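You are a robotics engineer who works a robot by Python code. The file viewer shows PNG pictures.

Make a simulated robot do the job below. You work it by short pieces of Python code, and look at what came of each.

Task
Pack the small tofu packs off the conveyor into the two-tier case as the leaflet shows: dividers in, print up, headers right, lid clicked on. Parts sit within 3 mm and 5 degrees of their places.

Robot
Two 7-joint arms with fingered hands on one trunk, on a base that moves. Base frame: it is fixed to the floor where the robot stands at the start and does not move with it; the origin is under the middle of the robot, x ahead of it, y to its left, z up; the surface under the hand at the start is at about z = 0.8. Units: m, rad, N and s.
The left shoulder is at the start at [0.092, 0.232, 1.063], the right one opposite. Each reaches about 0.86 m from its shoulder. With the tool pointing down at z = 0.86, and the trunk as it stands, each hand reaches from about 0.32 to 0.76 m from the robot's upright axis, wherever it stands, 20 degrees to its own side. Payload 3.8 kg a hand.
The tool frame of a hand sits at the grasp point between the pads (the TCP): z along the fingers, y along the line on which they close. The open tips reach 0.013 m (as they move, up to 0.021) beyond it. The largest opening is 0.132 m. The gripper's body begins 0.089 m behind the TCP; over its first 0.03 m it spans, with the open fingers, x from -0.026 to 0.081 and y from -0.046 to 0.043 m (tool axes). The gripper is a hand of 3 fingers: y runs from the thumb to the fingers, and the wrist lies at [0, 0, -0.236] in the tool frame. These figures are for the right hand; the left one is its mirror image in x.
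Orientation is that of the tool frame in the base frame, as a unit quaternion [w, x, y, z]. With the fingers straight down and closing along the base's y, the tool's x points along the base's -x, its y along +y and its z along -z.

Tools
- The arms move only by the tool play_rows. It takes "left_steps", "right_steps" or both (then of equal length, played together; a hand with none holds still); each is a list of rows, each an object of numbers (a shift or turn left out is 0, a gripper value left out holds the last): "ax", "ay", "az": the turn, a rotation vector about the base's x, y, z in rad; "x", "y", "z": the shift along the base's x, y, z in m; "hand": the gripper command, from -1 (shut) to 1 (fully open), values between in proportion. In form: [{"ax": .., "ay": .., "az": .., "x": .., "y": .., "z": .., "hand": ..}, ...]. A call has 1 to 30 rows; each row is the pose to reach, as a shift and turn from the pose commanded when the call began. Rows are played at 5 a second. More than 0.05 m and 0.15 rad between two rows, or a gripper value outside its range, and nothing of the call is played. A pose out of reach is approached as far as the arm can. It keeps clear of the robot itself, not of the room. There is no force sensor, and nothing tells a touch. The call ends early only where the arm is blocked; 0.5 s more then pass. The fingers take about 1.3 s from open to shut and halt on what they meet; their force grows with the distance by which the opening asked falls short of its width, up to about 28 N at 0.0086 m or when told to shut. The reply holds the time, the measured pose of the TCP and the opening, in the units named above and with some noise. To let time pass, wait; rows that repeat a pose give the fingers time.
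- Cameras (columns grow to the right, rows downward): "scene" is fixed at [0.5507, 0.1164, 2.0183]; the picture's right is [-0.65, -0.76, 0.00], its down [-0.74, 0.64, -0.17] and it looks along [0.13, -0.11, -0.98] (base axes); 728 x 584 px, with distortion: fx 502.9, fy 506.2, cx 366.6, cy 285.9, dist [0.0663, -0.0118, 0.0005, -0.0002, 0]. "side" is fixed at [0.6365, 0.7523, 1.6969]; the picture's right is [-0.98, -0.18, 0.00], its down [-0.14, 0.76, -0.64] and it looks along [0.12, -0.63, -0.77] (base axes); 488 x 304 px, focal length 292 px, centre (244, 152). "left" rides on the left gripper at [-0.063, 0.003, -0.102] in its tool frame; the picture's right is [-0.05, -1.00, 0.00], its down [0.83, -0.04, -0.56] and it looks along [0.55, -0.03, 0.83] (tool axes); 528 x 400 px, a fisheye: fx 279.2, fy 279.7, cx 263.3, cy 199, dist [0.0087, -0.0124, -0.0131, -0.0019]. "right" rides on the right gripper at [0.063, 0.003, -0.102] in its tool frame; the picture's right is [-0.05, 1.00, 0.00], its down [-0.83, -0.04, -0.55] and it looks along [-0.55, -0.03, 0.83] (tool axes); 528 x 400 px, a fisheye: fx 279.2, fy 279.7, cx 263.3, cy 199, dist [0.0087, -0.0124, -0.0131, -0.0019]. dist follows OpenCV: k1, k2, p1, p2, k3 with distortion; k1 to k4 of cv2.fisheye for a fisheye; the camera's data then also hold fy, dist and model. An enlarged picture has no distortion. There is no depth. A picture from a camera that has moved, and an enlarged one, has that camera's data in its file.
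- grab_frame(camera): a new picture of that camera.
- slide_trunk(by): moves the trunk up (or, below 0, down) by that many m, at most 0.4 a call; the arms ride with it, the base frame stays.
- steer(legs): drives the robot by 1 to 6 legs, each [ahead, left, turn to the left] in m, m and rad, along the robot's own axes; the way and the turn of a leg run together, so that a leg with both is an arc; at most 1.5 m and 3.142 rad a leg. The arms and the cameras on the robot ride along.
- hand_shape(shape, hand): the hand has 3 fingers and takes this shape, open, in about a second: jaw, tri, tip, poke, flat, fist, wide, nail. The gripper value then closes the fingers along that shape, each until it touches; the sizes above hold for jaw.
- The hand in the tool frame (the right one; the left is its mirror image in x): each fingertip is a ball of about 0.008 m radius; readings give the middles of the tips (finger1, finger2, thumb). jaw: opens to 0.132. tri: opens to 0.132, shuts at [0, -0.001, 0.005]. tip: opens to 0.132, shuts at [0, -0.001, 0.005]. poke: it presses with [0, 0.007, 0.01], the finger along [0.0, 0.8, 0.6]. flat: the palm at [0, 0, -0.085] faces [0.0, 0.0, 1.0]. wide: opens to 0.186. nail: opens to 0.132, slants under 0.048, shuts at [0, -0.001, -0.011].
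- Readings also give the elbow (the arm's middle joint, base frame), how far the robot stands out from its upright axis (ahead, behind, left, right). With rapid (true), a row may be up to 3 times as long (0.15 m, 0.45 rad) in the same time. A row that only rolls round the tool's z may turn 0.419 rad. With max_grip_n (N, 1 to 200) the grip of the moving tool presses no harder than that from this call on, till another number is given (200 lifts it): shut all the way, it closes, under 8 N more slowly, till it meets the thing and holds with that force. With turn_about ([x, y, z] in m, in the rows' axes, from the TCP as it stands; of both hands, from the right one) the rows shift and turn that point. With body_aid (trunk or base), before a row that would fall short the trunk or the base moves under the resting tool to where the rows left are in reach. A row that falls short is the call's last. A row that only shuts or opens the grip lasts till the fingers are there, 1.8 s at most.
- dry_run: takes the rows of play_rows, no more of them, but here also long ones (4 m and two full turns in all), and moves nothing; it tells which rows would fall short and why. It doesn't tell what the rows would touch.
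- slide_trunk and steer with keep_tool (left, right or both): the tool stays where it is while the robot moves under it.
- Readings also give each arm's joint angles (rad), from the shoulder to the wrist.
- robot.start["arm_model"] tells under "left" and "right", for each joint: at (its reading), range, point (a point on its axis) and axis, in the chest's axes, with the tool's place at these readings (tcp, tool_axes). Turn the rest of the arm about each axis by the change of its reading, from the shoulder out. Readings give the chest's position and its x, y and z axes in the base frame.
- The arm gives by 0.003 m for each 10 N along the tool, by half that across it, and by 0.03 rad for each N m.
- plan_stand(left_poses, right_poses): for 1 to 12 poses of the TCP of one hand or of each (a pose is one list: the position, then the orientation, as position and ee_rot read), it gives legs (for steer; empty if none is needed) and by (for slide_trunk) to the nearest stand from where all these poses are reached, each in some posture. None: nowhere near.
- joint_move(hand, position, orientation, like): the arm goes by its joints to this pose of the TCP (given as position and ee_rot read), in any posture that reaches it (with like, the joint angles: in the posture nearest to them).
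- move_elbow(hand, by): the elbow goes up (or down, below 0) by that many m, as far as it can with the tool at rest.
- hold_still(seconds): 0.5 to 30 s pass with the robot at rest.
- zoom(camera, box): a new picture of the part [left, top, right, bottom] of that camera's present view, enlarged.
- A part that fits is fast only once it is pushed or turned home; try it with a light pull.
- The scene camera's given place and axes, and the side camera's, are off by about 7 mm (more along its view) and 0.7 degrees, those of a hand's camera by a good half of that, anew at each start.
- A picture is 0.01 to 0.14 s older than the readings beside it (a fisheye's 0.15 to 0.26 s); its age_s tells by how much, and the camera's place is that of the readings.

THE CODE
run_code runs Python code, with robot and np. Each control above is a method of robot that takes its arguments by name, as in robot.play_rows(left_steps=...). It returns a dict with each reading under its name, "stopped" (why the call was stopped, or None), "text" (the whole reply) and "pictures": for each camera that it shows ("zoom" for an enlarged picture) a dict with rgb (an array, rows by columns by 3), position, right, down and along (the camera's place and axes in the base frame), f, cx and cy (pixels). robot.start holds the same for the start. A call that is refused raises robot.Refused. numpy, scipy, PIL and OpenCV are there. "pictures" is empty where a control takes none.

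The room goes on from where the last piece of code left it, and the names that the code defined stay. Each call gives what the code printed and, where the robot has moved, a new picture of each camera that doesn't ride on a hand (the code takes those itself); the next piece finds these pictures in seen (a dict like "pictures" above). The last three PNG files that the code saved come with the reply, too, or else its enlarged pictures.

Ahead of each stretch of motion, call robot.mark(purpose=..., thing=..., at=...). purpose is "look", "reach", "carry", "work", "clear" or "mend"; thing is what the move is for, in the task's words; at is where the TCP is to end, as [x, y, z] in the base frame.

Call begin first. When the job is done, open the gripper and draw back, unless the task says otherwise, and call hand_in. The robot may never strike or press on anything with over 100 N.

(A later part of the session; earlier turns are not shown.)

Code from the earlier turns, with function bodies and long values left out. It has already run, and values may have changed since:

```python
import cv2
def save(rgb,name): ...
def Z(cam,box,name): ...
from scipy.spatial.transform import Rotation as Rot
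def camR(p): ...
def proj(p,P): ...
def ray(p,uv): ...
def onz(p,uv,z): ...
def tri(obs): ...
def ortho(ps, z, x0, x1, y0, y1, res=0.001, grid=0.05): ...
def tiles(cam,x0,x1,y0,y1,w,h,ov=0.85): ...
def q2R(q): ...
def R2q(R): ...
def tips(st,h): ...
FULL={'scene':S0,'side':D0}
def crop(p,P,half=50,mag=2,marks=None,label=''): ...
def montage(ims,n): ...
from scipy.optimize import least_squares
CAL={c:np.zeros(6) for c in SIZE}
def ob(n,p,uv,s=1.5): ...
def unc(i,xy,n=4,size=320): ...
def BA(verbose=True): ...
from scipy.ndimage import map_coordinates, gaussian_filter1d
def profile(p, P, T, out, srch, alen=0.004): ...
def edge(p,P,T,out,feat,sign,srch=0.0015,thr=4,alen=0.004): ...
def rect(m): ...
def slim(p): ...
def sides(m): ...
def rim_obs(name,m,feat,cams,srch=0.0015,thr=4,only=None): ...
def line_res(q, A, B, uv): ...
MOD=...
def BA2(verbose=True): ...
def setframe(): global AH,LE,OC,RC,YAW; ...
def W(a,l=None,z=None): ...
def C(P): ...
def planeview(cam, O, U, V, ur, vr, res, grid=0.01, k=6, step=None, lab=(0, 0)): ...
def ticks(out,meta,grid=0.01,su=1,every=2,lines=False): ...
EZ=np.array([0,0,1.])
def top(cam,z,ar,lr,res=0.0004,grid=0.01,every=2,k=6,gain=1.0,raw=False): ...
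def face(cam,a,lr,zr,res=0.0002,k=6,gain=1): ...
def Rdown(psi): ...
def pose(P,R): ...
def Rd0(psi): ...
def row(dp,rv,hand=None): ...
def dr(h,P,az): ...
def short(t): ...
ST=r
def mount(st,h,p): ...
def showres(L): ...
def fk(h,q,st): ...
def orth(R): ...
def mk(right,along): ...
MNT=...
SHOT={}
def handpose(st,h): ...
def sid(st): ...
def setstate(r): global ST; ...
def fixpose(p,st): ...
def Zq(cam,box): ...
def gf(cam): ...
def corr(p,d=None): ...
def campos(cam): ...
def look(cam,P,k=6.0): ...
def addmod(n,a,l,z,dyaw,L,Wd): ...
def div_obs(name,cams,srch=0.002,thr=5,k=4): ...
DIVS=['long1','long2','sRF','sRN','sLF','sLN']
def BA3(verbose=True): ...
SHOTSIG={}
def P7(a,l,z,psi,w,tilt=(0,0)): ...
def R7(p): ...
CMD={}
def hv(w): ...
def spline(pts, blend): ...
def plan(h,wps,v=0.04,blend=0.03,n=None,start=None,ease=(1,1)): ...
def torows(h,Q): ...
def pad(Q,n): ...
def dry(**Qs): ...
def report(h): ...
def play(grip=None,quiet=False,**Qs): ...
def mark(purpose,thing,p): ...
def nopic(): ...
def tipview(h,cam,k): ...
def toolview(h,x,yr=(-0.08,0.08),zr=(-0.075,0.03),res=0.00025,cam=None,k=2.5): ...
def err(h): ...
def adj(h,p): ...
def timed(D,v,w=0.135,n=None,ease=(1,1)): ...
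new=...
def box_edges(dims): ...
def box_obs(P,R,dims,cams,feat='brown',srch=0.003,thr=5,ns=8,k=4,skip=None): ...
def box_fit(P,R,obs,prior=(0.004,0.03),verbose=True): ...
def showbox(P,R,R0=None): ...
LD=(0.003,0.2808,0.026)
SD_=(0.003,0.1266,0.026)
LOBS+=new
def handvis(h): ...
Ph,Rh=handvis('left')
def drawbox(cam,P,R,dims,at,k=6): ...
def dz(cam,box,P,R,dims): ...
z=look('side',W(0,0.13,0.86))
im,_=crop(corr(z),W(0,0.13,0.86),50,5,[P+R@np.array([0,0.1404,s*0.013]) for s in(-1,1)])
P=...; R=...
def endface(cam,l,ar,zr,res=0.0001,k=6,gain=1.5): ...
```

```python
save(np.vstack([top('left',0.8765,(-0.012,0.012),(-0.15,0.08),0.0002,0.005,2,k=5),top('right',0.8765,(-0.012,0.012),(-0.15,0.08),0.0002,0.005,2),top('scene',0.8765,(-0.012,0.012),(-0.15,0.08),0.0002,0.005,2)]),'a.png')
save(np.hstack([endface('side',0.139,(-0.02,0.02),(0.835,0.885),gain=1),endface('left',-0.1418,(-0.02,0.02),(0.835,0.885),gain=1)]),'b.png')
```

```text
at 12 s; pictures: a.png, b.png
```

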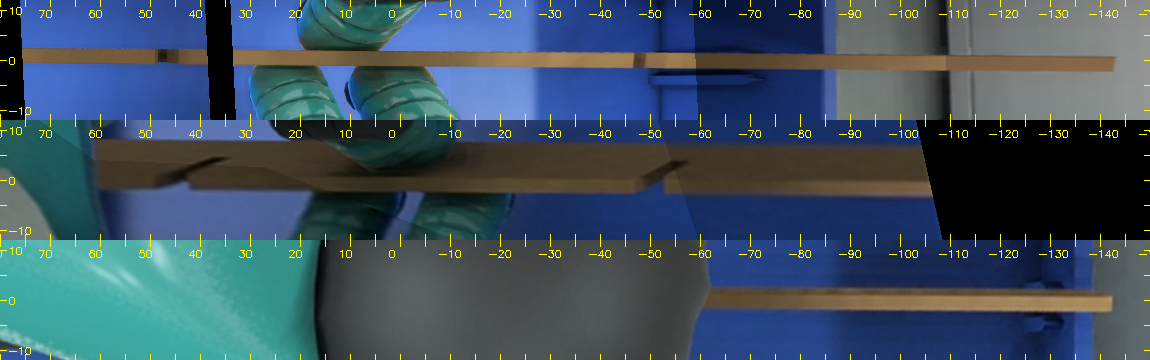

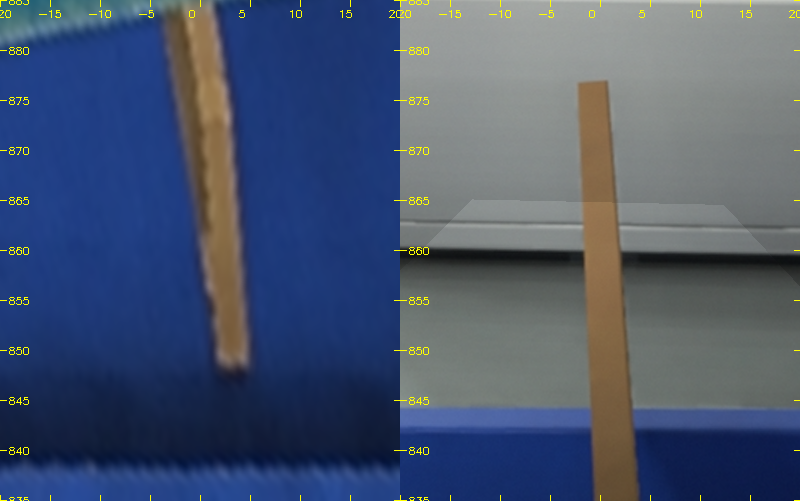

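```python
def to7(P,R,ref):
    z=R[:,2]; ax=np.cross(-EZ,z); s=np.linalg.norm(ax); t=ax/s*np.arcsin(s) if s>1e-9 else np.zeros(3)
    R0=Rot.from_rotvec(-t).as_matrix()@R; yaw=np.arctan2(R0[1,1],R0[0,1]); yaw+=2*np.pi*np.round((ref[3]-yaw)/(2*np.pi))
    return np.r_[P,yaw,t[0],t[1],ref[6]]
def moveobj(h,Po,Ro,Pd,Rd,c=None):
    c=CMD[h] if c is None else c; dR=Rd@Ro.T; return to7(Pd+dR@(c[:3]-Po),dR@R7(c),c)
def Rc(ra,rl,rz): return RC@Rot.from_rotvec(np.radians([ra,rl,rz])).as_matrix()
Po,Ro=W(0.00125,-0.0013,0.8622),Rc(-0.7,-4.2,-0.4)
t=moveobj('left',Po,Ro,W(0,0,0.8575),RC)
Q=plan('left',[t],v=0.005,ease=(0,2)); print(len(Q))
mark('carry','long divider',t-[0,0,0.036,0,0,0,0])
play(left=Q)
def longcheck(ztop,h='left'):
    a=np.hstack([top('scene',ztop,(-0.012,0.012),(0.11,0.15),0.0001,0.005,1,gain=1.3),top('scene',ztop,(-0.012,0.012),(-0.15,-0.11),0.0001,0.005,1,gain=1.3)])
    b=np.hstack([endface('side',0.1404,(-0.02,0.02),(ztop-0.04,ztop+0.008),gain=1.2),endface(h,-0.1404 if h=='left' else 0.1404,(-0.02,0.02),(ztop-0.04,ztop+0.008),gain=1.2)])
    w=min(a.shape[1],b.shape[1]); return np.vstack([a[:,:w],b[:,:w]])
def localize(h,names=('blue',),sig=(0.0015,0.002),show=True):
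    # this shot's hand-camera correction from known edges
    key=(h,sid(ST)); SHOT[key]=np.zeros(6)
    for srch in(0.0035,0.0012):
        L=[]
        for n in names: L+=rim_obs(n,MOD[n],'blue' if n in('blue','lid') else 'lum',[h],srch) if n not in DIVS else div_obs(n,[h],srch)
        def f(x): return np.r_[[line_res(corr(p,CAL[h]+x),*sides(MOD[n])[k][:2],uv)/0.0002 for n,k,p,uv,g in L],x[:3]/sig[0],x[3:]/sig[1]]
        s=least_squares(f,SHOT[key],x_scale=0.001,loss='cauchy'); SHOT[key]=s.x
    P,R=handvis(h); P0,R0=handpose(ST,h)
    if show: print('loc',h,len(L),'edges',sorted({(o[0],o[1]) for o in L}),'med mm %.2f'%(np.median(np.abs(s.fun[:len(L)]))*.2),'vis-fk',np.round((P-P0)@RC*1000,1),np.round(RC.T@Rot.from_matrix(R@R0.T).as_rotvec()*1000,1),'hand',C(P))
    return L
L=localize('left',('blue','white','long1','sRN'))
save(longcheck(0.8705),'a.png')
```

```text
3
left t 12.8 fk [-0.0007  0.0092  0.8638] psi 180.36 fk-cmd [-1.2  0.8 -1. ] [ 3.4 -0.1 -3.6] read-fk [-0.1 -1.5  0.2] [-0.9  0.4 -1.5] w 0.0013 q [2.396, 0.792, -1.569, 2.173, -1.225, 1.278, 1.806]
loc left 27 edges [('blue', 'F'), ('blue', 'N'), ('blue', 'R'), ('long1', 'F'), ('sRN', 'F'), ('sRN', 'R'), ('white', 'F'), ('white', 'N')] med mm 0.03 vis-fk [-0.2 -2.2 -0.5] [-6.2 -4.   1.3] hand [-0.0009  0.007   0.8633]
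at 13 s; pictures: scene, side, a.png
```

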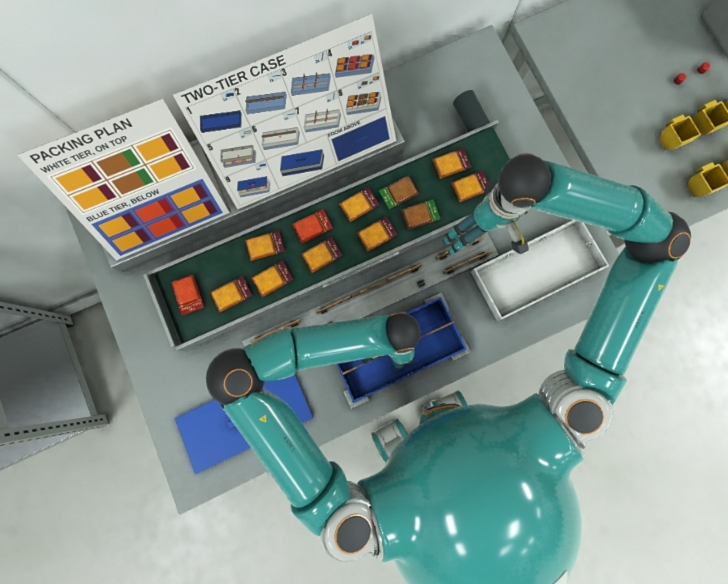

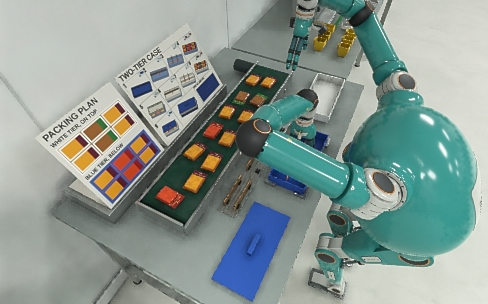

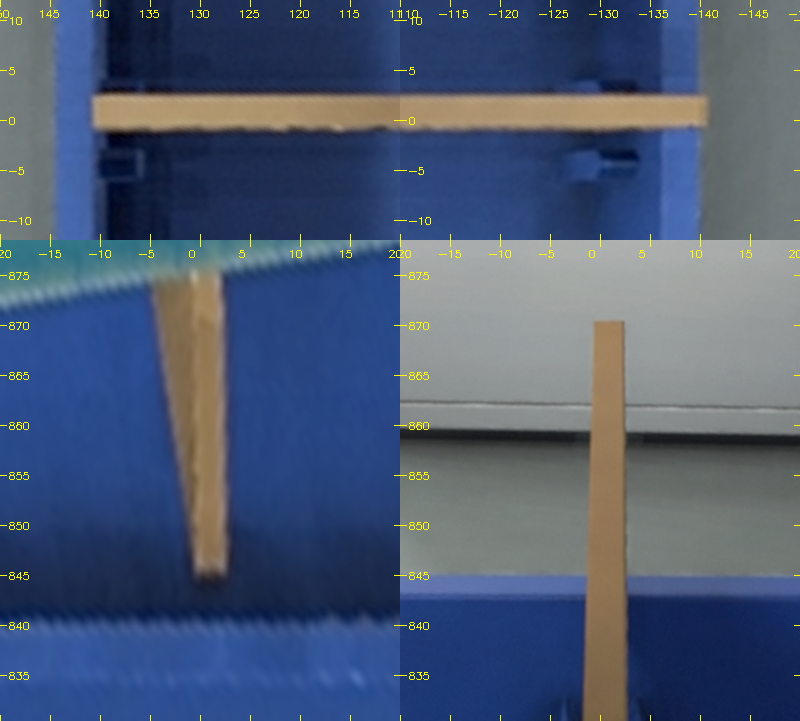

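```python
def sh(p,da=0,dl=0,dz=0,w=None):
    p=p.copy(); p[:3]+=da*AH+dl*LE+dz*EZ
    if w is not None: p[6]=w
    return p
c=CMD['left']
Q=np.array([sh(c,-0.001,0,z) for z in(-0.002,-0.006,-0.012,-0.018,-0.025,-0.031,-0.035,-0.037,-0.0375)])
mark('carry','long divider',Q[-1])
play(left=Q)
L=localize('left',('blue','white','long1','sRN'))
save(longcheck(0.8345),'a.png'); save(gf('left')['rgb'],'b.png')
```

```text
left t 14.8 fk [-0.0022  0.0094  0.8272] psi 180.36 fk-cmd [-1.7  1.  -0.1] [ 2.   0.5 -4.3] read-fk [ 1.3 -1.4  1.3] [ 0.5 -0.2 -0.9] w 0.0012 q [2.335, 0.759, -1.621, 2.187, -1.326, 1.229, 1.843]
loc left 13 edges [('blue', 'F'), ('blue', 'N'), ('blue', 'R'), ('long1', 'F'), ('sRN', 'F')] med mm 0.05 vis-fk [ 0.1 -1.9 -0.4] [-1.   0.8  0.4] hand [-0.0021  0.0076  0.8267]
at 15 s; pictures: scene, side, a.png, b.png
```

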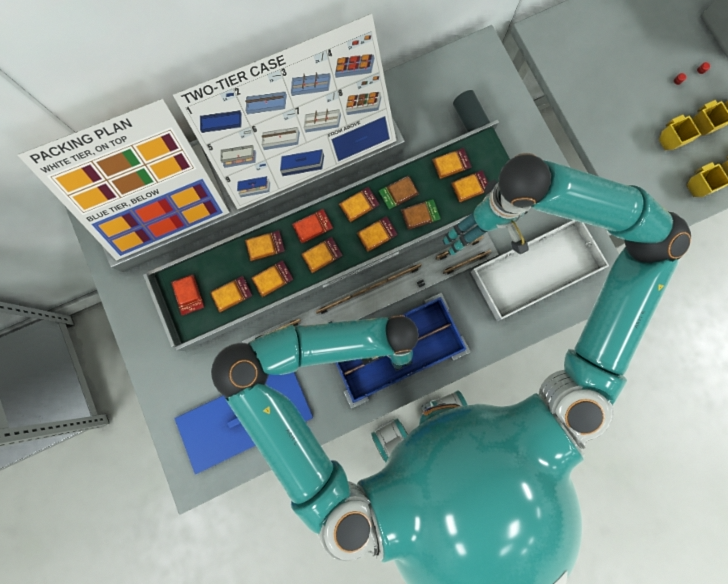

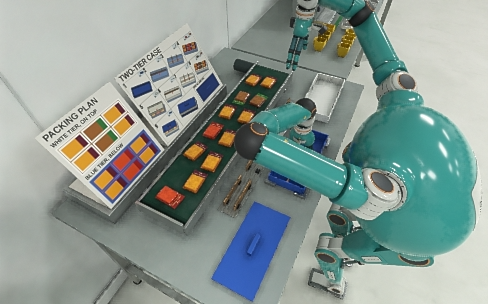

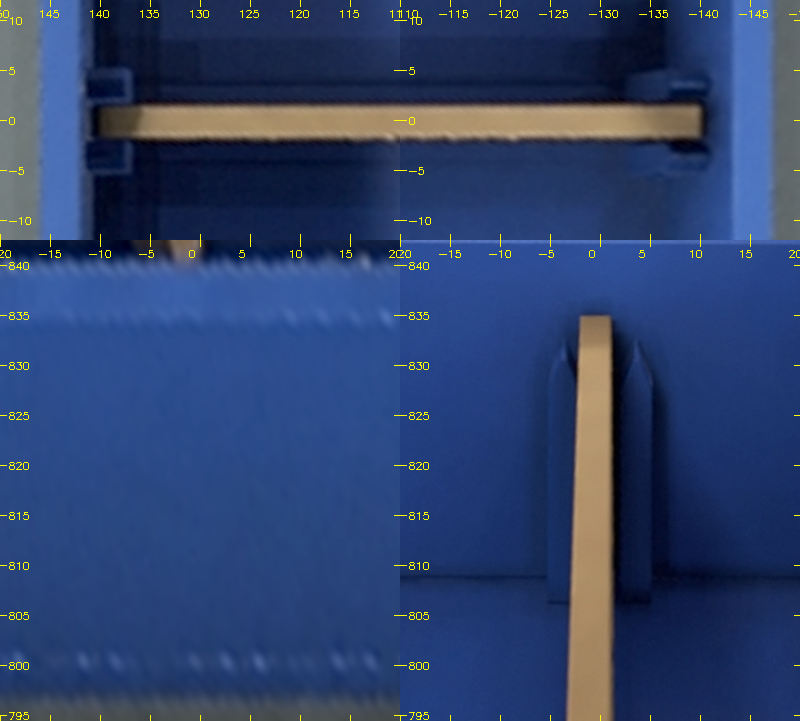

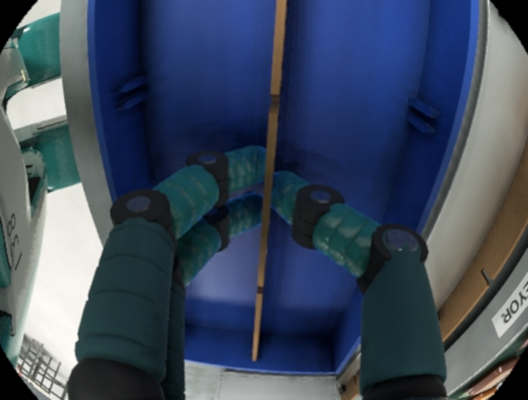

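```python
LOBS+=L; SHOTSIG[('left',sid(ST))]=[0.0015]*3+[0.002]*3
LOBS=[o for o in LOBS if o[0]!='long2' or o[2].get('shot',('',0))[1]<8]
c=CMD['left'].copy(); op=sh(c,w=0.018)
m=C(MOD['sLN'][:3]); g=P7(m[0]+0.0008,m[1]+0.027,0.8285,np.pi+(MOD['sLN'][3]-YAW),0.018)
up=sh(op,dz=0.06); ov=g.copy(); ov[2]=0.885
QL=plan('left',[up,ov,g],v=0.035,blend=[0.025,0.03],start=op,ease=(1,2))
m=C(MOD['sRN'][:3]); preR=P7(m[0],m[1]-0.028,0.875,0,0.018)
QR=plan('right',[preR],n=len(QL)+1,ease=(1,1)); QR[:,6]=np.maximum(0.018,0.132-0.02*np.arange(1,len(QR)+1))
print(len(QL),np.abs(np.diff(QR[:,3])).max(),dry(left=QL,right=QR))
mark('clear','long divider',up); play(left=[op],quiet=True)
mark('reach','short dividers',g); play(left=np.vstack([QL,QL[-1:]]),right=QR)
L=localize('left',('blue','long1','sLF','sRN')); 
new=rim_obs('blue',MOD['blue'],'blue',['right'],0.004)+rim_obs('white',MOD['white'],'lum',['right'],0.004)+sum([div_obs(n,['right'],0.004) for n in ['sRN','sRF']],[]); showres(new)
save(np.hstack([gf('left')['rgb'],gf('right')['rgb']]),'a.png'); save(np.hstack([tipview('left','left',3),tipview('right','right',3)]),'b.png')
```

```text
14 0.1134191383447204 ok
left t 19.5 fk [0.1211 0.2735 0.8276] psi 179.78 fk-cmd [-0.5  0.7 -0.9] [-0.7  0.4  1.9] read-fk [-0.4 -1.6  1. ] [ 3.1  2.8 -1.3] w 0.0175 q [2.15, 1.545, -1.681, 2.112, -1.414, 1.312, 0.981]
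right t 19.5 fk [ 0.1186 -0.2729  0.8741] psi -0.00 fk-cmd [-1.8  1.3 -0.9] [-1.1  5.  -3.3] read-fk [ 0.2 -1.3  1.8] [-0.9 -1.  -1. ] w 0.0177 q [2.159, 1.592, -1.545, 2.11, 1.81, -1.447, 0.972]
loc left 8 edges [('blue', 'N'), ('long1', 'F'), ('sLF', 'F'), ('sLF', 'R')] med mm 0.03 vis-fk [-0.6 -0.5 -1.6] [ 0.6 -0.3 -1.5] hand [0.1205 0.2731 0.826 ]
at 20 s; pictures: scene, side, a.png, b.png
```

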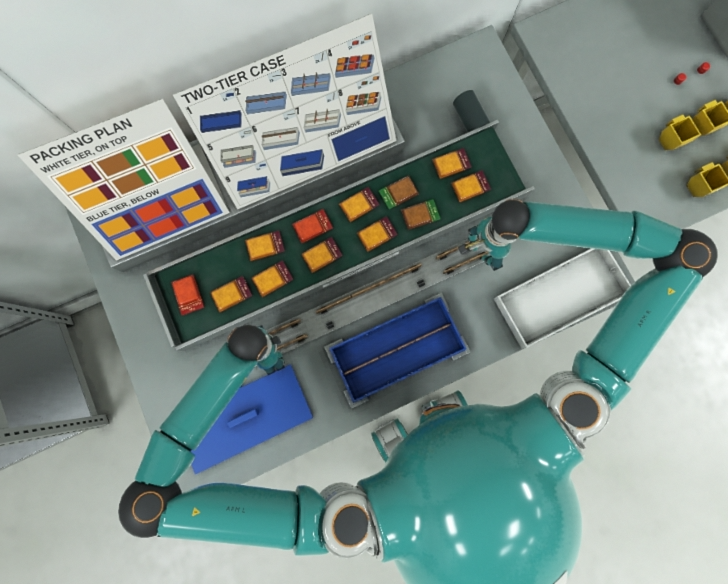

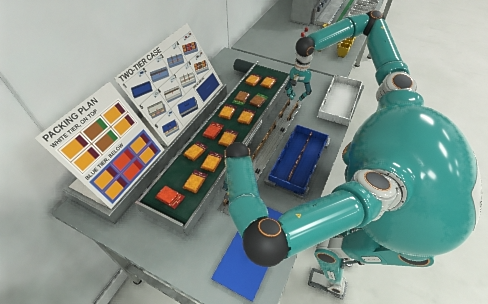

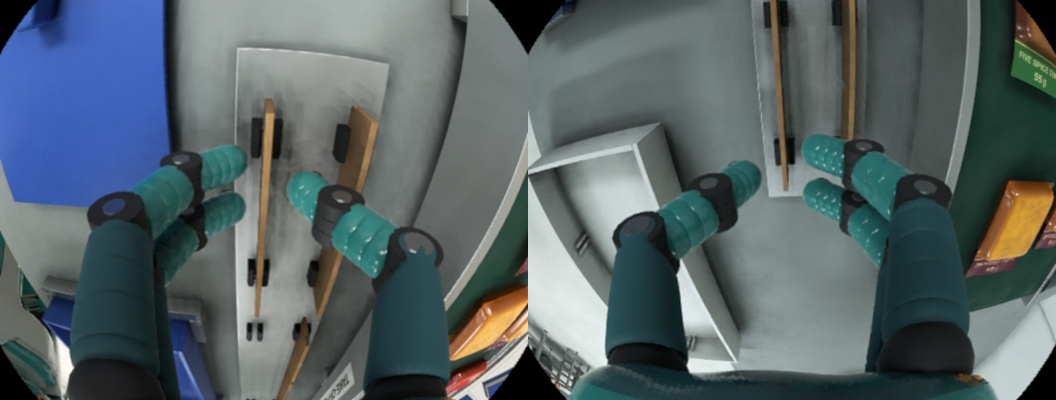

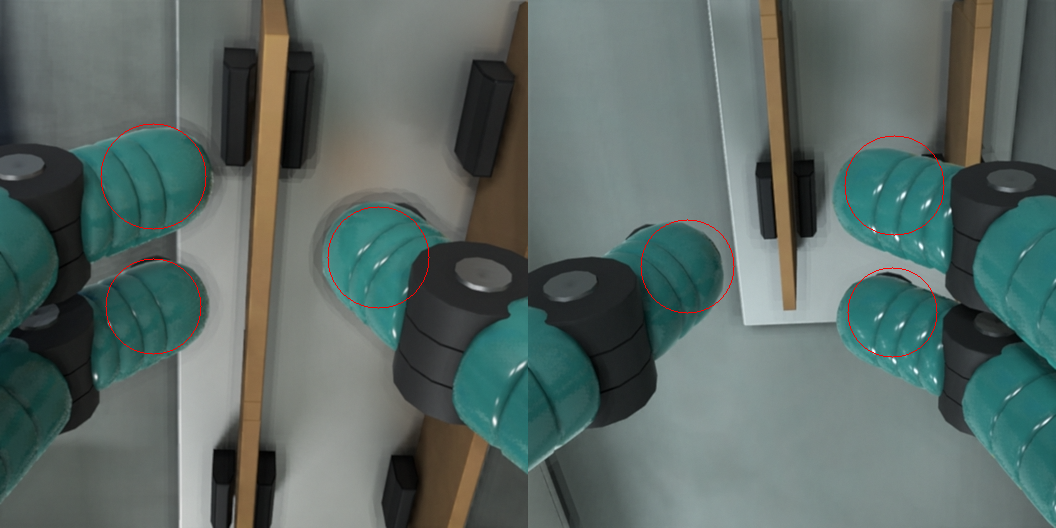

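```python
save(np.vstack([top('scene',0.842,(-0.16,0.20),(-0.62,-0.10),0.0005),top('right',0.8297,(0.09,0.19),(-0.42,-0.16),0.00025,k=3)]),'a.png')
save(top('scene',0.868,(0.19,0.43),(-0.40,0.44),0.0006),'b.png')
```

```text
at 20 s; pictures: a.png, b.png
```

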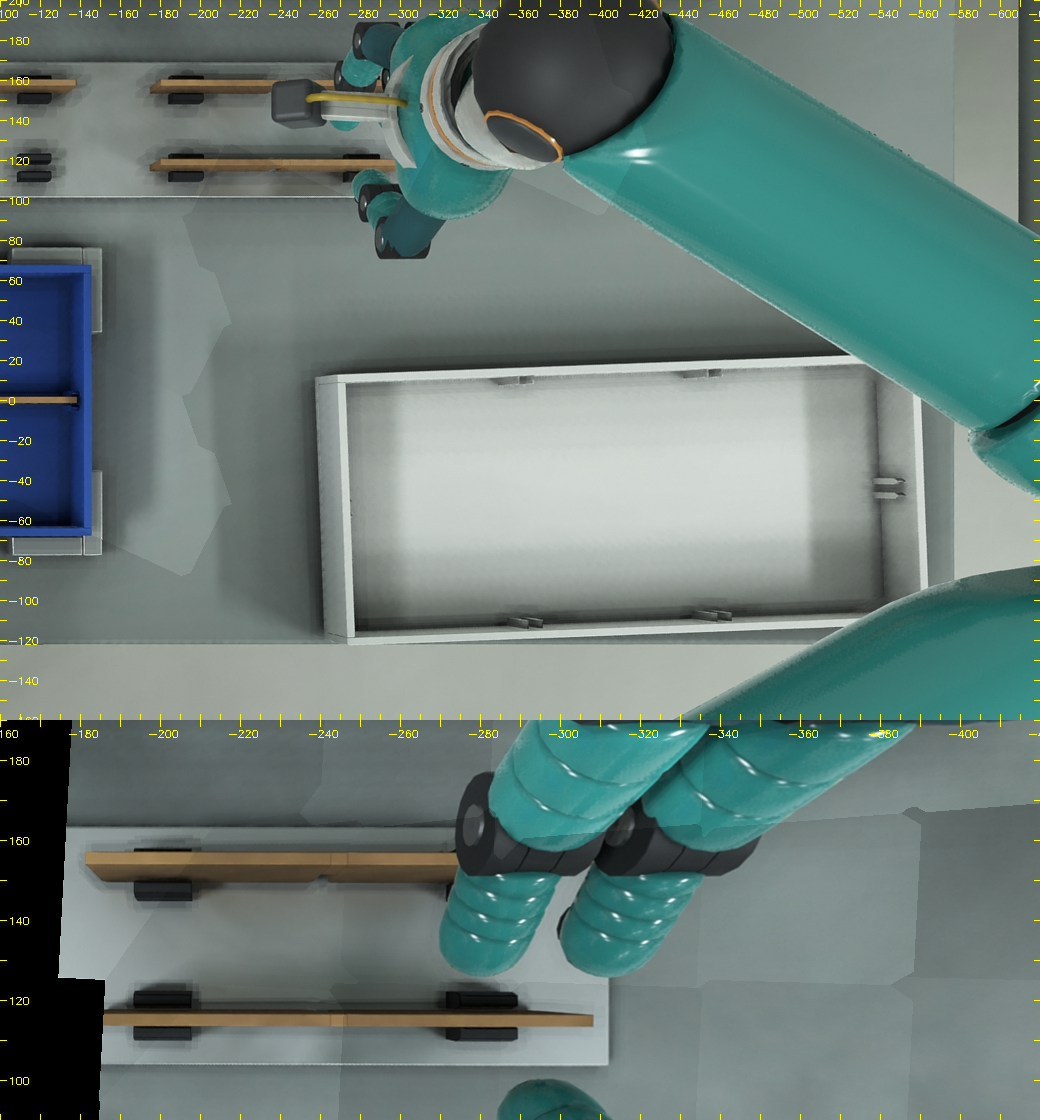

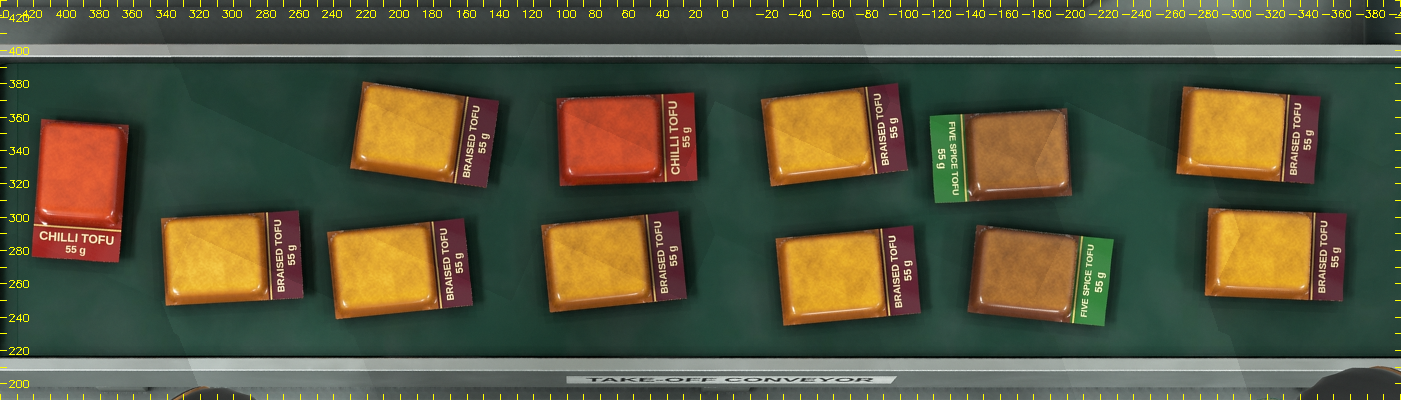

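```python
addmod('white2',-0.0485,-0.4165,0.8418,np.radians(2.2),0.2913,0.1357)
LOBS+=L; SHOTSIG[('left',sid(ST))]=[0.0012]*3+[0.002]*3; SHOTSIG[('right',sid(ST))]=[0.0012]*3+[0.002]*3
LOBS+=rim_obs('white2',MOD['white2'],'lum',['scene','side'],0.002)
key=('right',sid(ST)); Rcam=camR(gf('right')); SHOT[key]=np.r_[Rcam@(AH*0.005),0,0,0]
new=sum([div_obs(n,['right'],0.002) for n in ['sRN','sRF']],[])+rim_obs('white2',MOD['white2'],'lum',['right'],0.002); showres(new)
LOBS+=new; BA3()
save(np.hstack([tipview('left','left',3),tipview('right','right',3)]),'b.png')
for h in('left','right'): print(h,C(handvis(h)[0]),C(handpose(ST,h)[0]))
```

```text
('sRN', 'right', 'R') [-1.]
('sRN', 'right', 'N') [0.4 0.3 0.3 0.2]
('sRF', 'right', 'F') [-0.3 -0.2 -0.1 -0.1]
scene [-6.7136  0.5713 -9.9543 -4.6784 -4.3515 -9.4411] sd [2.1 2.7 2.  2.3 1.8 1.3]
side [ 1.2876  2.2512 -4.9613 -6.7113  1.5003 -3.6248] sd [1.6 1.4 2.  1.2 1.4 1.4]
left [-1.6588 -0.5016  0.4319 -2.2793 -5.1177 -0.3701] sd [0.6 1.  1.3 1.  1.2 1.3]
right [ 2.5611  4.6535 -4.1649  5.5744 -3.1725 -0.8715] sd [0.8 1.1 1.4 1.7 1.1 1.3]
blue [ 0.5534  0.0214  0.8427 -0.2926  0.291   0.1354] -16.762103472578747 sd [0.0005 0.0006 0.0016 0.0014 0.0004 0.0002]
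white [ 0.0316 -0.394   0.8426] 1.51 [0.2909 0.1355]
long1 [0.1607 0.0002 0.8305] -0.01 [0.2807 0.003 ]
long2 [0.1394 0.1465 0.8306] -0.81 [0.2806 0.0031]
sRF [ 0.1605 -0.2457  0.8306] -0.26 [0.1264 0.0031]
sRN [ 0.1203 -0.2458  0.8306] 0.02 [0.1264 0.0031]
sLF [0.1609 0.2457 0.8306] 0.11 [0.1266 0.003 ]
sLN [0.1207 0.2456 0.8306] -0.21 [0.1268 0.003 ]
white2 [-0.0493 -0.416   0.8429] 2.16 [0.2907 0.1354]
('left', 11.9) [-0.2  1.2  0.8 -0.6  0.8 -1.7]
('left', 14.8) [0.3 0.7 0.6 1.  0.1 0.8]
('left', 19.5) [-0.4 -0.6  0.9 -0.8  0.4 -1.1]
('right', 0.0) [0.  0.2 0.2 0.4 0.1 0.2]
('right', 2.3) [-0.1 -0.1 -0.3 -0.3 -0.1 -0.2]
('right', 19.5) [ 3.7  0.4  0.3  0.2 -0.5 -0.1]
rms mm 0.10183115254846077 max 1.0689364965813728
left [0.1208 0.273  0.8265] [0.1213 0.2729 0.8276]
right [ 0.1227 -0.2742  0.8741] [ 0.119  -0.2735  0.8741]
at 20 s; pictures: b.png
```

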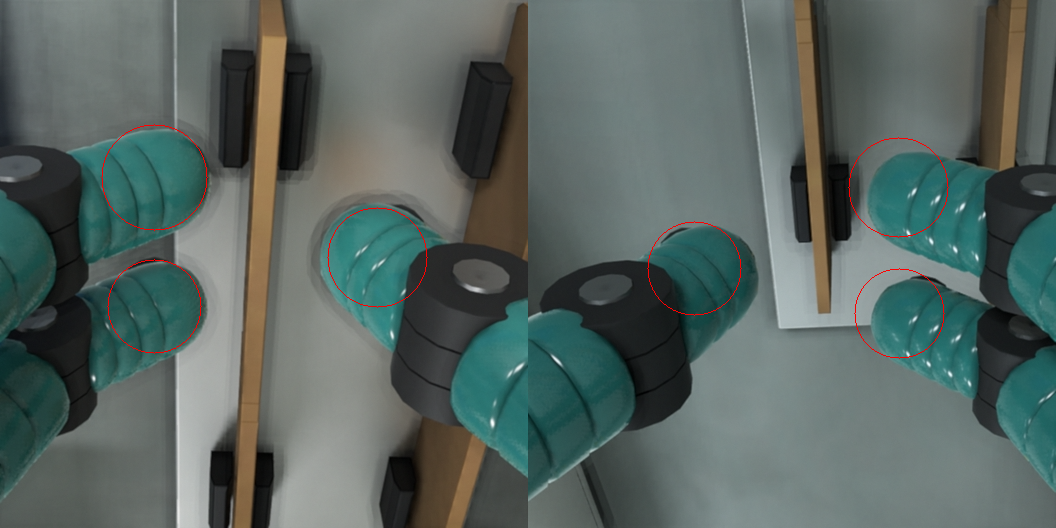

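```python
def tipview(h,cam,k):
    P,R=handvis(h); z=look(cam,P,k); q=corr(z); im=z['rgb'].copy()
    for t in P+np.array(ST[h+'_fingertips'])@R.T:
        u,v=proj(q,t)[0]; cv2.circle(im,(int(u),int(v)),int(0.008*q['f']/((t-q['position'])@q['along'])),(255,0,0),1)
    return im
def inhand(h,Po,Ro):
    P,R=handvis(h); return R.T@(Po-P),R.T@Ro
def cmd_for(h,IH,Pd,Rd,ref,e=(0,0,0)):
    R=Rd@IH[1].T; P=Pd-R@IH[0]; return to7(P-np.array(e)@RC.T,R,ref)
Ph,Rh=handvis('left'); m=MOD['sLN']
IH={'left':inhand('left',np.r_[m[:2],m[2]-0.013],Rc(0,0,np.degrees(m[3]-YAW)))}
c=sh(CMD['left'],w=0)
mark('reach','short divider',c); play(left=[c],grip=28,quiet=True); print(ST['left_gripper_width'])
ref=c.copy(); ref[3]-=np.pi/2
tgt=cmd_for('left',IH['left'],W(0,0.0477,0.861),Rc(0,0,-90),ref,(-0.001,-0.001,-0.001))
up=sh(c,dz=0.055); ov=sh(tgt,dz=0.012)
Q=plan('left',[up,ov,tgt],v=0.035,blend=[0.02,0.03],start=c,ease=(1,2)); print(len(Q),dry(left=Q))
mark('carry','short divider',tgt); play(left=Q)
L=localize('left',('blue',))
save(np.hstack([gf('left')['rgb'],tipview('right','right',3)[:400]]),'a.png')
```

```text
0.0001
15 ok
left t 24.6 fk [0.028  0.0485 0.8712] psi 90.06 fk-cmd [-0.4 -0.2  0.3] [3.8 2.6 3.1] read-fk [ 1.2 -0.8 -0.2] [-2.3 -0.2 -0.5] w 0.0001 q [2.272, 0.937, -1.466, 2.238, -1.337, 1.388, 0.194]
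loc left 10 edges [('blue', 'L'), ('blue', 'N'), ('blue', 'R')] med mm 0.03 vis-fk [0.9 0.1 0.9] [-1.4 -0.2 -1.3] hand [0.0289 0.0486 0.872 ]
at 25 s; pictures: scene, side, a.png
```

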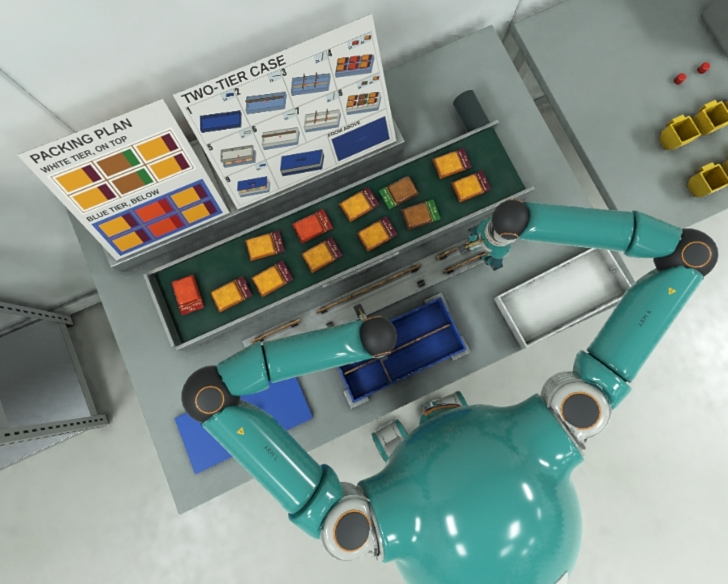

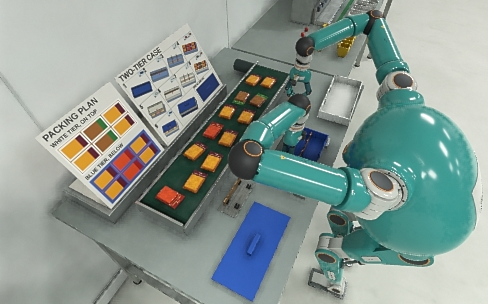

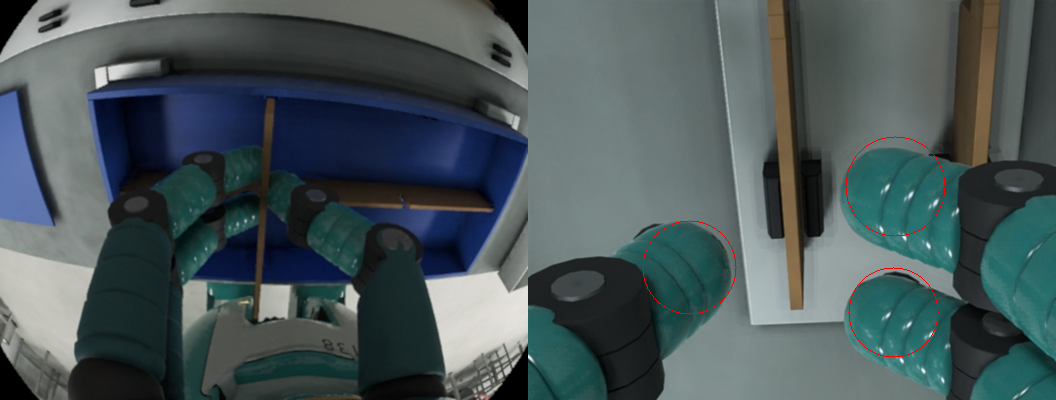

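```python
LOBS+=L; SHOTSIG[('left',sid(ST))]=[0.0012]*3+[0.002]*3
def held(h):
    P,R=handvis(h); return P+R@IH[h][0],R@IH[h][1]
P,R=held('left'); R0=Rc(0,0,-90); showbox(P,R,R0)
for s in(0.003,0.0015,0.001):
    obs=box_obs(P,R,SD_,['scene','left','side'],srch=s,ns=10); P,R=box_fit(P,R,obs,verbose=s<0.0012); showbox(P,R,R0)
def ends(P,R,dims):
    for s in(-1,1): print('end',s,'top',C(P+R@np.array([0,s*dims[1]/2,0.013])),'bottom',C(P+R@np.array([0,s*dims[1]/2,-0.013])))
ends(P,R,SD_)
def aface(cam,a,lr,zr,res=0.0001,k=5,gain=1.4):
    o,m=planeview(cam,W(a,0,0),-LE,EZ,(-lr[1],-lr[0]),zr,res,k=k); o=(255*(o/255.)**(1/gain)).astype(np.uint8); return ticks(o,m,0.005,-1,1)
def shortcheck(h,l,ztop):
    return np.hstack([aface(h,0.0633,(l-0.015,l+0.015),(ztop-0.04,ztop+0.01)),aface(h,-0.0633,(l-0.015,l+0.015),(ztop-0.04,ztop+0.01)),top('scene',ztop,(-0.075,-0.025),(l-0.015,l+0.015),0.0001,0.005,1,gain=1.4),top('scene',0.832,(-0.075,-0.025),(l-0.015,l+0.015),0.0001,0.005,1,gain=1.4)])
save(shortcheck('left',0.0477,0.876),'a.png')
save(np.vstack([top('scene',0.8355,(-0.012,0.012),(-0.07,0.07),0.0001,0.005,1),top('left',0.8355,(-0.012,0.012),(-0.07,0.07),0.0001,0.005,1,k=4)]),'b.png')
```

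```text
centre [0.0015 0.0486 0.8632] rot about a,l,z (deg) [0.14 0.14 0.1 ]
centre [0.0013 0.0488 0.8654] rot about a,l,z (deg) [-1.31  3.49  0.11]
centre [0.0018 0.0488 0.8654] rot about a,l,z (deg) [-1.36  3.52  0.12]
scene e0 ax0 [-0.1]; scene e4 ax1 [-0.3 -0.3 -0.3 -0.4 -0. ]; scene e7 ax1 [0.3 0.3 0.4 0.3]; left e1 ax0 [-0.1]; left e2 ax0 [-0.3]; left e4 ax1 [ 0.   0.   0.2  0.1  0.1  0.1 -0.   0.1  0.  -0. ]; left e7 ax1 [-0.3 -0.2 -0.2 -0.1 -0.  -0.  -0.   0.   0.   0.1]; left e8 ax2 [0.1 0.1]; side e4 ax1 [-0.  -0.  -0.1 -0.1  0.  -0.   0.1  0.2 -0.7]
sd [0.3 0.1 0.2 4.8 5.9 1.7]
centre [0.0017 0.0488 0.8655] rot about a,l,z (deg) [-1.38  3.4   0.12]
end -1 top [-0.0607  0.049   0.8822] bottom [-0.0623  0.0484  0.8562]
end 1 top [0.0656 0.0492 0.8747] bottom [0.0641 0.0485 0.8487]
Traceback (most recent call last):
  File "code47", line 15, in <module>
    save(shortcheck('left',0.0477,0.876),'a.png')
         ~~~~~~~~~~^^^^^^^^^^^^^^^^^^^^^
  File "code47", line 14, in shortcheck
    return np.hstack([aface(h,0.0633,(l-0.015,l+0.015),(ztop-0.04,ztop+0.01)),aface(h,-0.0633,(l-0.015,l+0.015),(ztop-0.04,ztop+0.01)),top('scene',ztop,(-0.075,-0.025),(l-0.015,l+0.015),0.0001,0.005,1,gain=1.4),top('scene',0.832,(-0.075,-0.025),(l-0.015,l+0.015),0.0001,0.005,1,gain=1.4)])
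           ~~~~~~~~~^^^^^^^^^^^^^^^^^^^^^^^^^^^^^^^^^^^^^^^^^^^^^^^^^^^^^^^^^^^^^^^^^^^^^^^^^^^^^^^^^^^^^^^^^^^^^^^^^^^^^^^^^^^^^^^^^^^^^^^^^^^^^^^^^^^^^^^^^^^^^^^^^^^^^^^^^^^^^^^^^^^^^^^^^^^^^^^^^^^^^^^^^^^^^^^^^^^^^^^^^^^^^^^^^^^^^^^^^^^^^^^^^^^^^^^^^^^^^^^^^^^^^^^^^^^^^^^^^^^^^^^^^^^^^
ValueError: all the input array dimensions except for the concatenation axis must match exactly, but along dimension 0, the array at index 0 has size 501 and the array at index 2 has size 500
at 25 s; pictures: 2478_zoom.png, 2479_zoom.png, 2480_zoom.png
```

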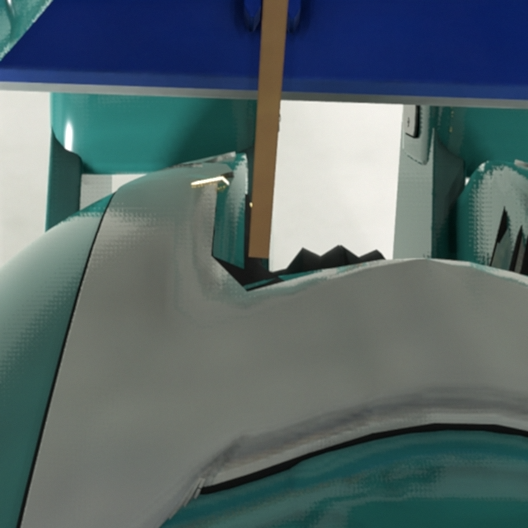

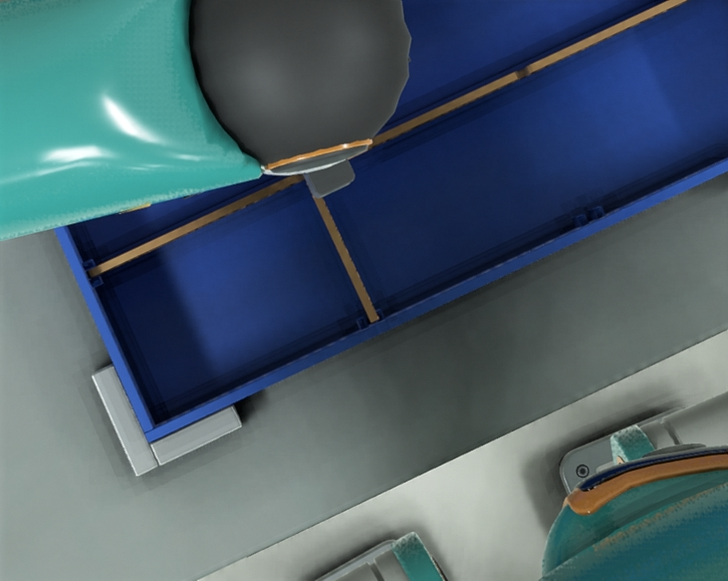

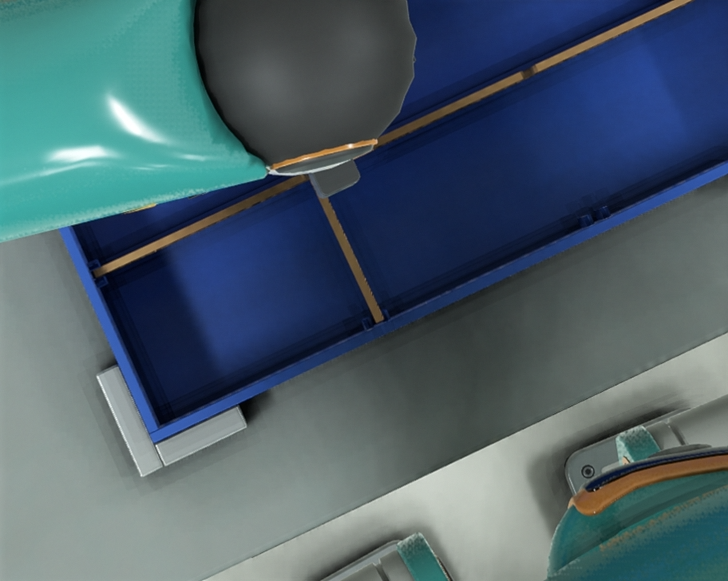

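```python
def hs(l):
    h=max(x.shape[0] for x in l); return np.hstack([np.pad(x,((0,h-x.shape[0]),(0,3),(0,0))) for x in l])
def vs(l):
    w=max(x.shape[1] for x in l); return np.vstack([np.pad(x,((0,3),(0,w-x.shape[1]),(0,0))) for x in l])
def shortcheck(h,l,ztop):
    return hs([aface(h,0.0633,(l-0.015,l+0.015),(ztop-0.04,ztop+0.01)),aface(h,-0.0633,(l-0.015,l+0.015),(ztop-0.04,ztop+0.01)),top('scene',ztop,(-0.075,-0.025),(l-0.015,l+0.015),0.0001,0.005,1,gain=1.4)])
a=hs([drawbox('left',P,R,SD_,W(0.06,0.049,0.865)),drawbox('left',P,R,SD_,W(-0.05,0.049,0.88)),cv2.resize(drawbox('side',P,R,SD_,W(0,0.049,0.86))[100:300,100:300],(400,400),interpolation=cv2.INTER_CUBIC)])
b=hs([top('scene',0.830,(-0.07,0.07),(-0.07,0.07),0.0003,0.005,4,gain=1.5),aface('left',0.0015,(-0.07,0.07),(0.80,0.845),0.00017),])
save(vs([a,b]),'a.png')
```

```text
at 25 s; pictures: a.png
```

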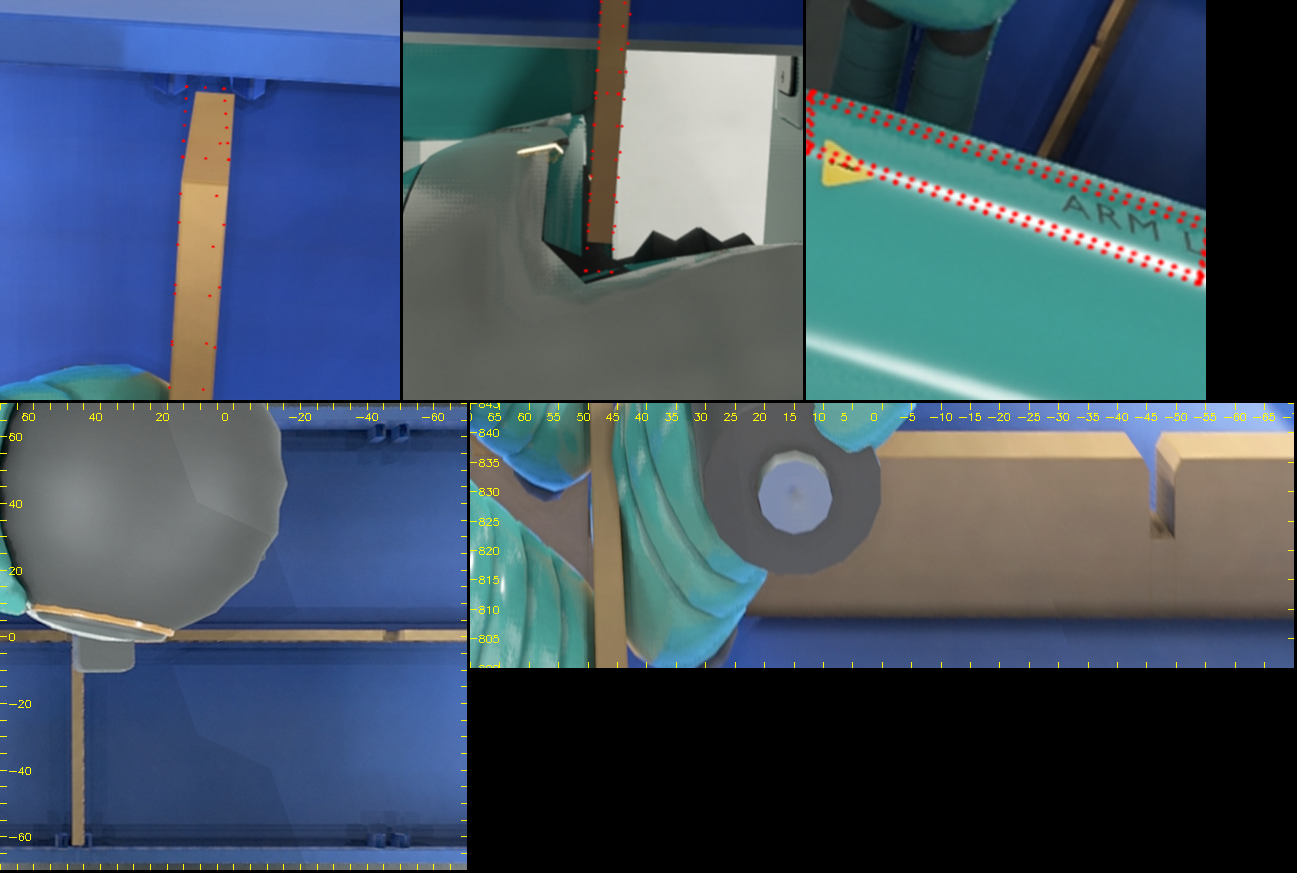

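```python
def isbrown(c): return c[0]-c[2]>0.22*c[0] and c[0]-c[1]>0.08*c[0] and c[1]>c[2] and c[0]>45
def bedge(p,X,T,nn,srch,alen):
    pr=profile(corr(p),X,T,nn,srch+0.001,alen)
    if pr is None: return None
    s,col,c,n,ppm=pr; f=(col[:,0]-col[:,2]); g=-gaussian_filter1d(f,4,order=1,mode='nearest')*4; k=int(max(8,min(20,0.0008*ppm*4)))
    best=None
    for i in range(k,len(s)-k):
        if g[i]>3 and g[i]>=g[i-1] and g[i]>g[i+1] and isbrown(col[i-k]) and not isbrown(col[i+k]) and (best is None or g[i]>g[best]): best=i
    if best is None: return None
    i=best; d=0.5*(g[i-1]-g[i+1])/(g[i-1]-2*g[i]+g[i+1]); return c+(s[i]+d*0.25)*n,g[i]
def box_obs(P,R,dims,cams,srch=0.003,ns=8,k=4,esrch=None,**kw):
    out=[]
    for cam in cams:
        o=campos(cam)
        for ei,(ax,m,n1,n2) in enumerate(box_edges(dims)):
            M=P+R@m; f1=(o-M)@(R@n1)>0; f2=(o-M)@(R@n2)>0
            if f1==f2: continue
            L=dims[ax]; T=R[:,ax]; n=ns if L>0.1 else (2 if L>0.015 else 1)
            for t in ((np.arange(n)+.5)/n-.5)*L*(0.98 if L>0.1 else 0.7):
                X=M+T*t; p=look(cam,X,6 if cam in FULL else k)
                if p is None: continue
                v=(X-o)/np.linalg.norm(X-o); nn=np.cross(v,T)
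                if np.linalg.norm(nn)<0.25 and L<0.1: continue
                nn/=np.linalg.norm(nn); nn*=np.sign(nn@(R@(n1+n2)))
                e=bedge(p,X,T,nn,(esrch or srch) if ax==0 else srch,min(0.004,L*0.2))
                if e is not None:
                    q=corr(p)
                    for _ in range(3 if ax==0 else 1): out.append((cam,ei,ax,m,q['position'],ray(q,e[0])[0],nn,e[1]))
    return out
def fitdiv(h,dims,R0,cams,verbose=True):
    P,R=held(h); Pp,Rp=P.copy(),R.copy()
    for s in(0.003,0.0012):
        obs=box_obs(P,R,dims,cams,srch=s,ns=10,esrch=0.005 if s>0.002 else 0.002)
        def res(x):
            Rr=Rp@Rot.from_rotvec(x[3:]).as_matrix(); r=[]
            for cam,ei,ax,m,o,d,nn,g in obs:
                n=np.cross(d,Rr[:,ax]); n/=np.linalg.norm(n); n*=np.sign(n@nn); r.append((o-(Pp+x[:3]+Rr@m))@n/(0.0004 if cam in FULL else 0.00015))
            return np.r_[r,x[:3]/0.002,x[3:]/np.array([0.012,0.06,0.01])]
        q=least_squares(res,np.zeros(6),x_scale=0.001,loss='soft_l1'); P,R=Pp+q.x[:3],Rp@Rot.from_rotvec(q.x[3:]).as_matrix()
    if verbose:
        G={}
        for o,e in zip(obs,q.fun): G.setdefault(o[:3],[]).append(round(e*(.4 if o[0] in FULL else .15),1))
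        print('; '.join('%s e%d ax%d %s'%(k+(np.array(v),)) for k,v in G.items())); print('sd',np.round(np.sqrt(np.diag(np.linalg.inv(q.jac.T@q.jac)))*1000,1))
    showbox(P,R,R0); ends(P,R,dims); return P,R
P,R=fitdiv('left',SD_,Rc(0,0,-90),['scene','left'])
save(hs([drawbox('left',P,R,SD_,W(0.06,0.049,0.865)),drawbox('left',P,R,SD_,W(-0.05,0.049,0.88)),top('scene',0.832,(-0.07,-0.05),(-0.06,0.06),0.0002,0.005,2,gain=1.7)]),'a.png')
```

```text
scene e1 ax0 [-0.6 -0.6 -0.6]; scene e4 ax1 [-0.5 -0.5 -0.5 -0.4]; scene e7 ax1 [0.4 0.4 0.5 0.4]; left e1 ax0 [-0. -0. -0.]; left e2 ax0 [-0.1 -0.1 -0.1]; left e4 ax1 [-0.   0.   0.2  0.  -0.   0.1 -0.1  0.1  0.  -0. ]; left e7 ax1 [-0.1 -0.1 -0.1  0.   0.   0.  -0.  -0.  -0.  -0.1]; left e8 ax2 [-0.  0.]; left e11 ax2 [0.2]
sd [ 0.2  0.1  0.7 11.3  2.9  0.9]
centre [0.0012 0.0488 0.8647] rot about a,l,z (deg) [-1.35  0.16  0.11]
end -1 top [-0.062   0.049   0.8778] bottom [-0.0621  0.0484  0.8518]
end 1 top [0.0646 0.0492 0.8775] bottom [0.0645 0.0486 0.8515]
at 25 s; pictures: a.png
```

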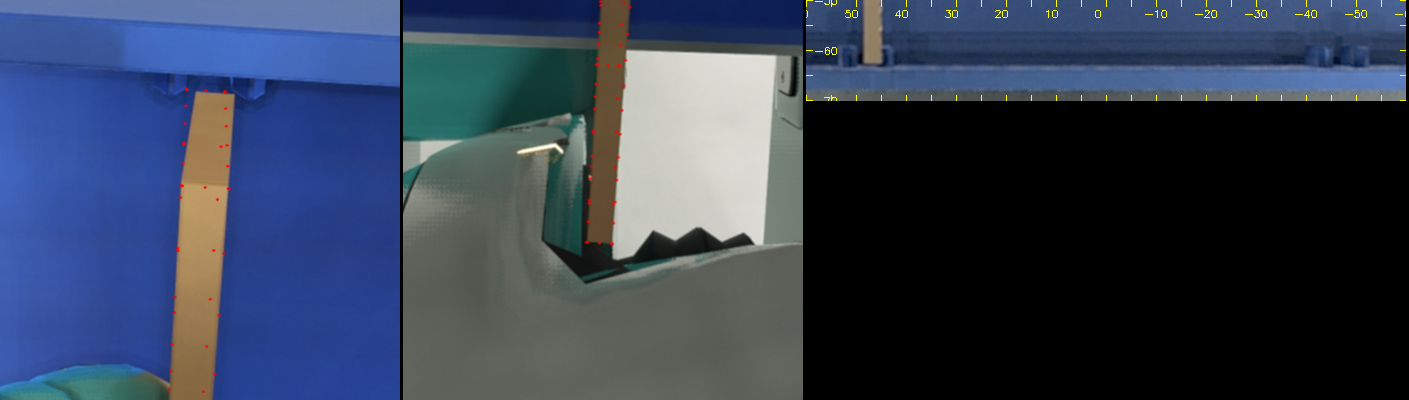

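```python
Po,Ro=W(0.0012,0.0482,0.8647),Rc(-3.7,0.16,0.11)@RC.T@Rc(0,0,-90)
IH['left']=inhand('left',Po,Ro)
t=moveobj('left',Po,Ro,W(0,0.0472,0.8585),Rc(0,0,-90))
Q=plan('left',[t],v=0.006,ease=(0,2)); print(len(Q))
mark('carry','short divider',sh(t,dz=-0.036)); play(left=Q)
L=localize('left',('blue',))
P,R=held('left'); showbox(P,R,Rc(0,0,-90))
P,R=fitdiv('left',SD_,Rc(0,0,-90),['scene','left'])
save(shortcheck('left',0.0472,0.8715),'a.png')
```

```text
3
left t 25.4 fk [0.0271 0.0468 0.8643] psi 89.95 fk-cmd [-0.1 -0.4 -0.5] [-2.5  2.9  4.5] read-fk [ 0.3 -1.4 -0.7] [ 0.5 -1.   1.9] w 0.0001 q [2.283, 0.88, -1.491, 2.211, -1.34, 1.422, 0.218]
loc left 9 edges [('blue', 'L'), ('blue', 'N'), ('blue', 'R')] med mm 0.05 vis-fk [ 0.9 -0.  -1. ] [-1.2  0.2 -0.8] hand [0.028  0.0468 0.8633]
centre [0.0003 0.0468 0.8559] rot about a,l,z (deg) [-0.35  0.05  0.1 ]
scene e1 ax0 [-0.4 -0.4 -0.4]; scene e4 ax1 [0.6 0.6 0.6 0.6 0.6]; scene e7 ax1 [-0.5 -0.5 -0.5 -0.5 -0.5]; left e1 ax0 [-0. -0. -0.]; left e2 ax0 [-0. -0. -0.]; left e5 ax1 [-0.  -0.   0.   0.  -0.  -0.   0.  -0.1  0.  -0. ]; left e6 ax1 [ 0.1  0.   0.   0.   0.  -0.1  0.   0.   0.  -0. ]; left e9 ax2 [0.]; left e10 ax2 [0.1 0.1]
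sd [ 0.2  0.1  0.8 11.5  2.8  0.9]
centre [0.0002 0.047  0.8555] rot about a,l,z (deg) [0.08 0.27 0.15]
end -1 top [-0.063   0.0468  0.8688] bottom [-0.0632  0.0469  0.8428]
end 1 top [0.0636 0.0472 0.8682] bottom [0.0634 0.0472 0.8422]
at 25 s; pictures: scene, side, a.png
```

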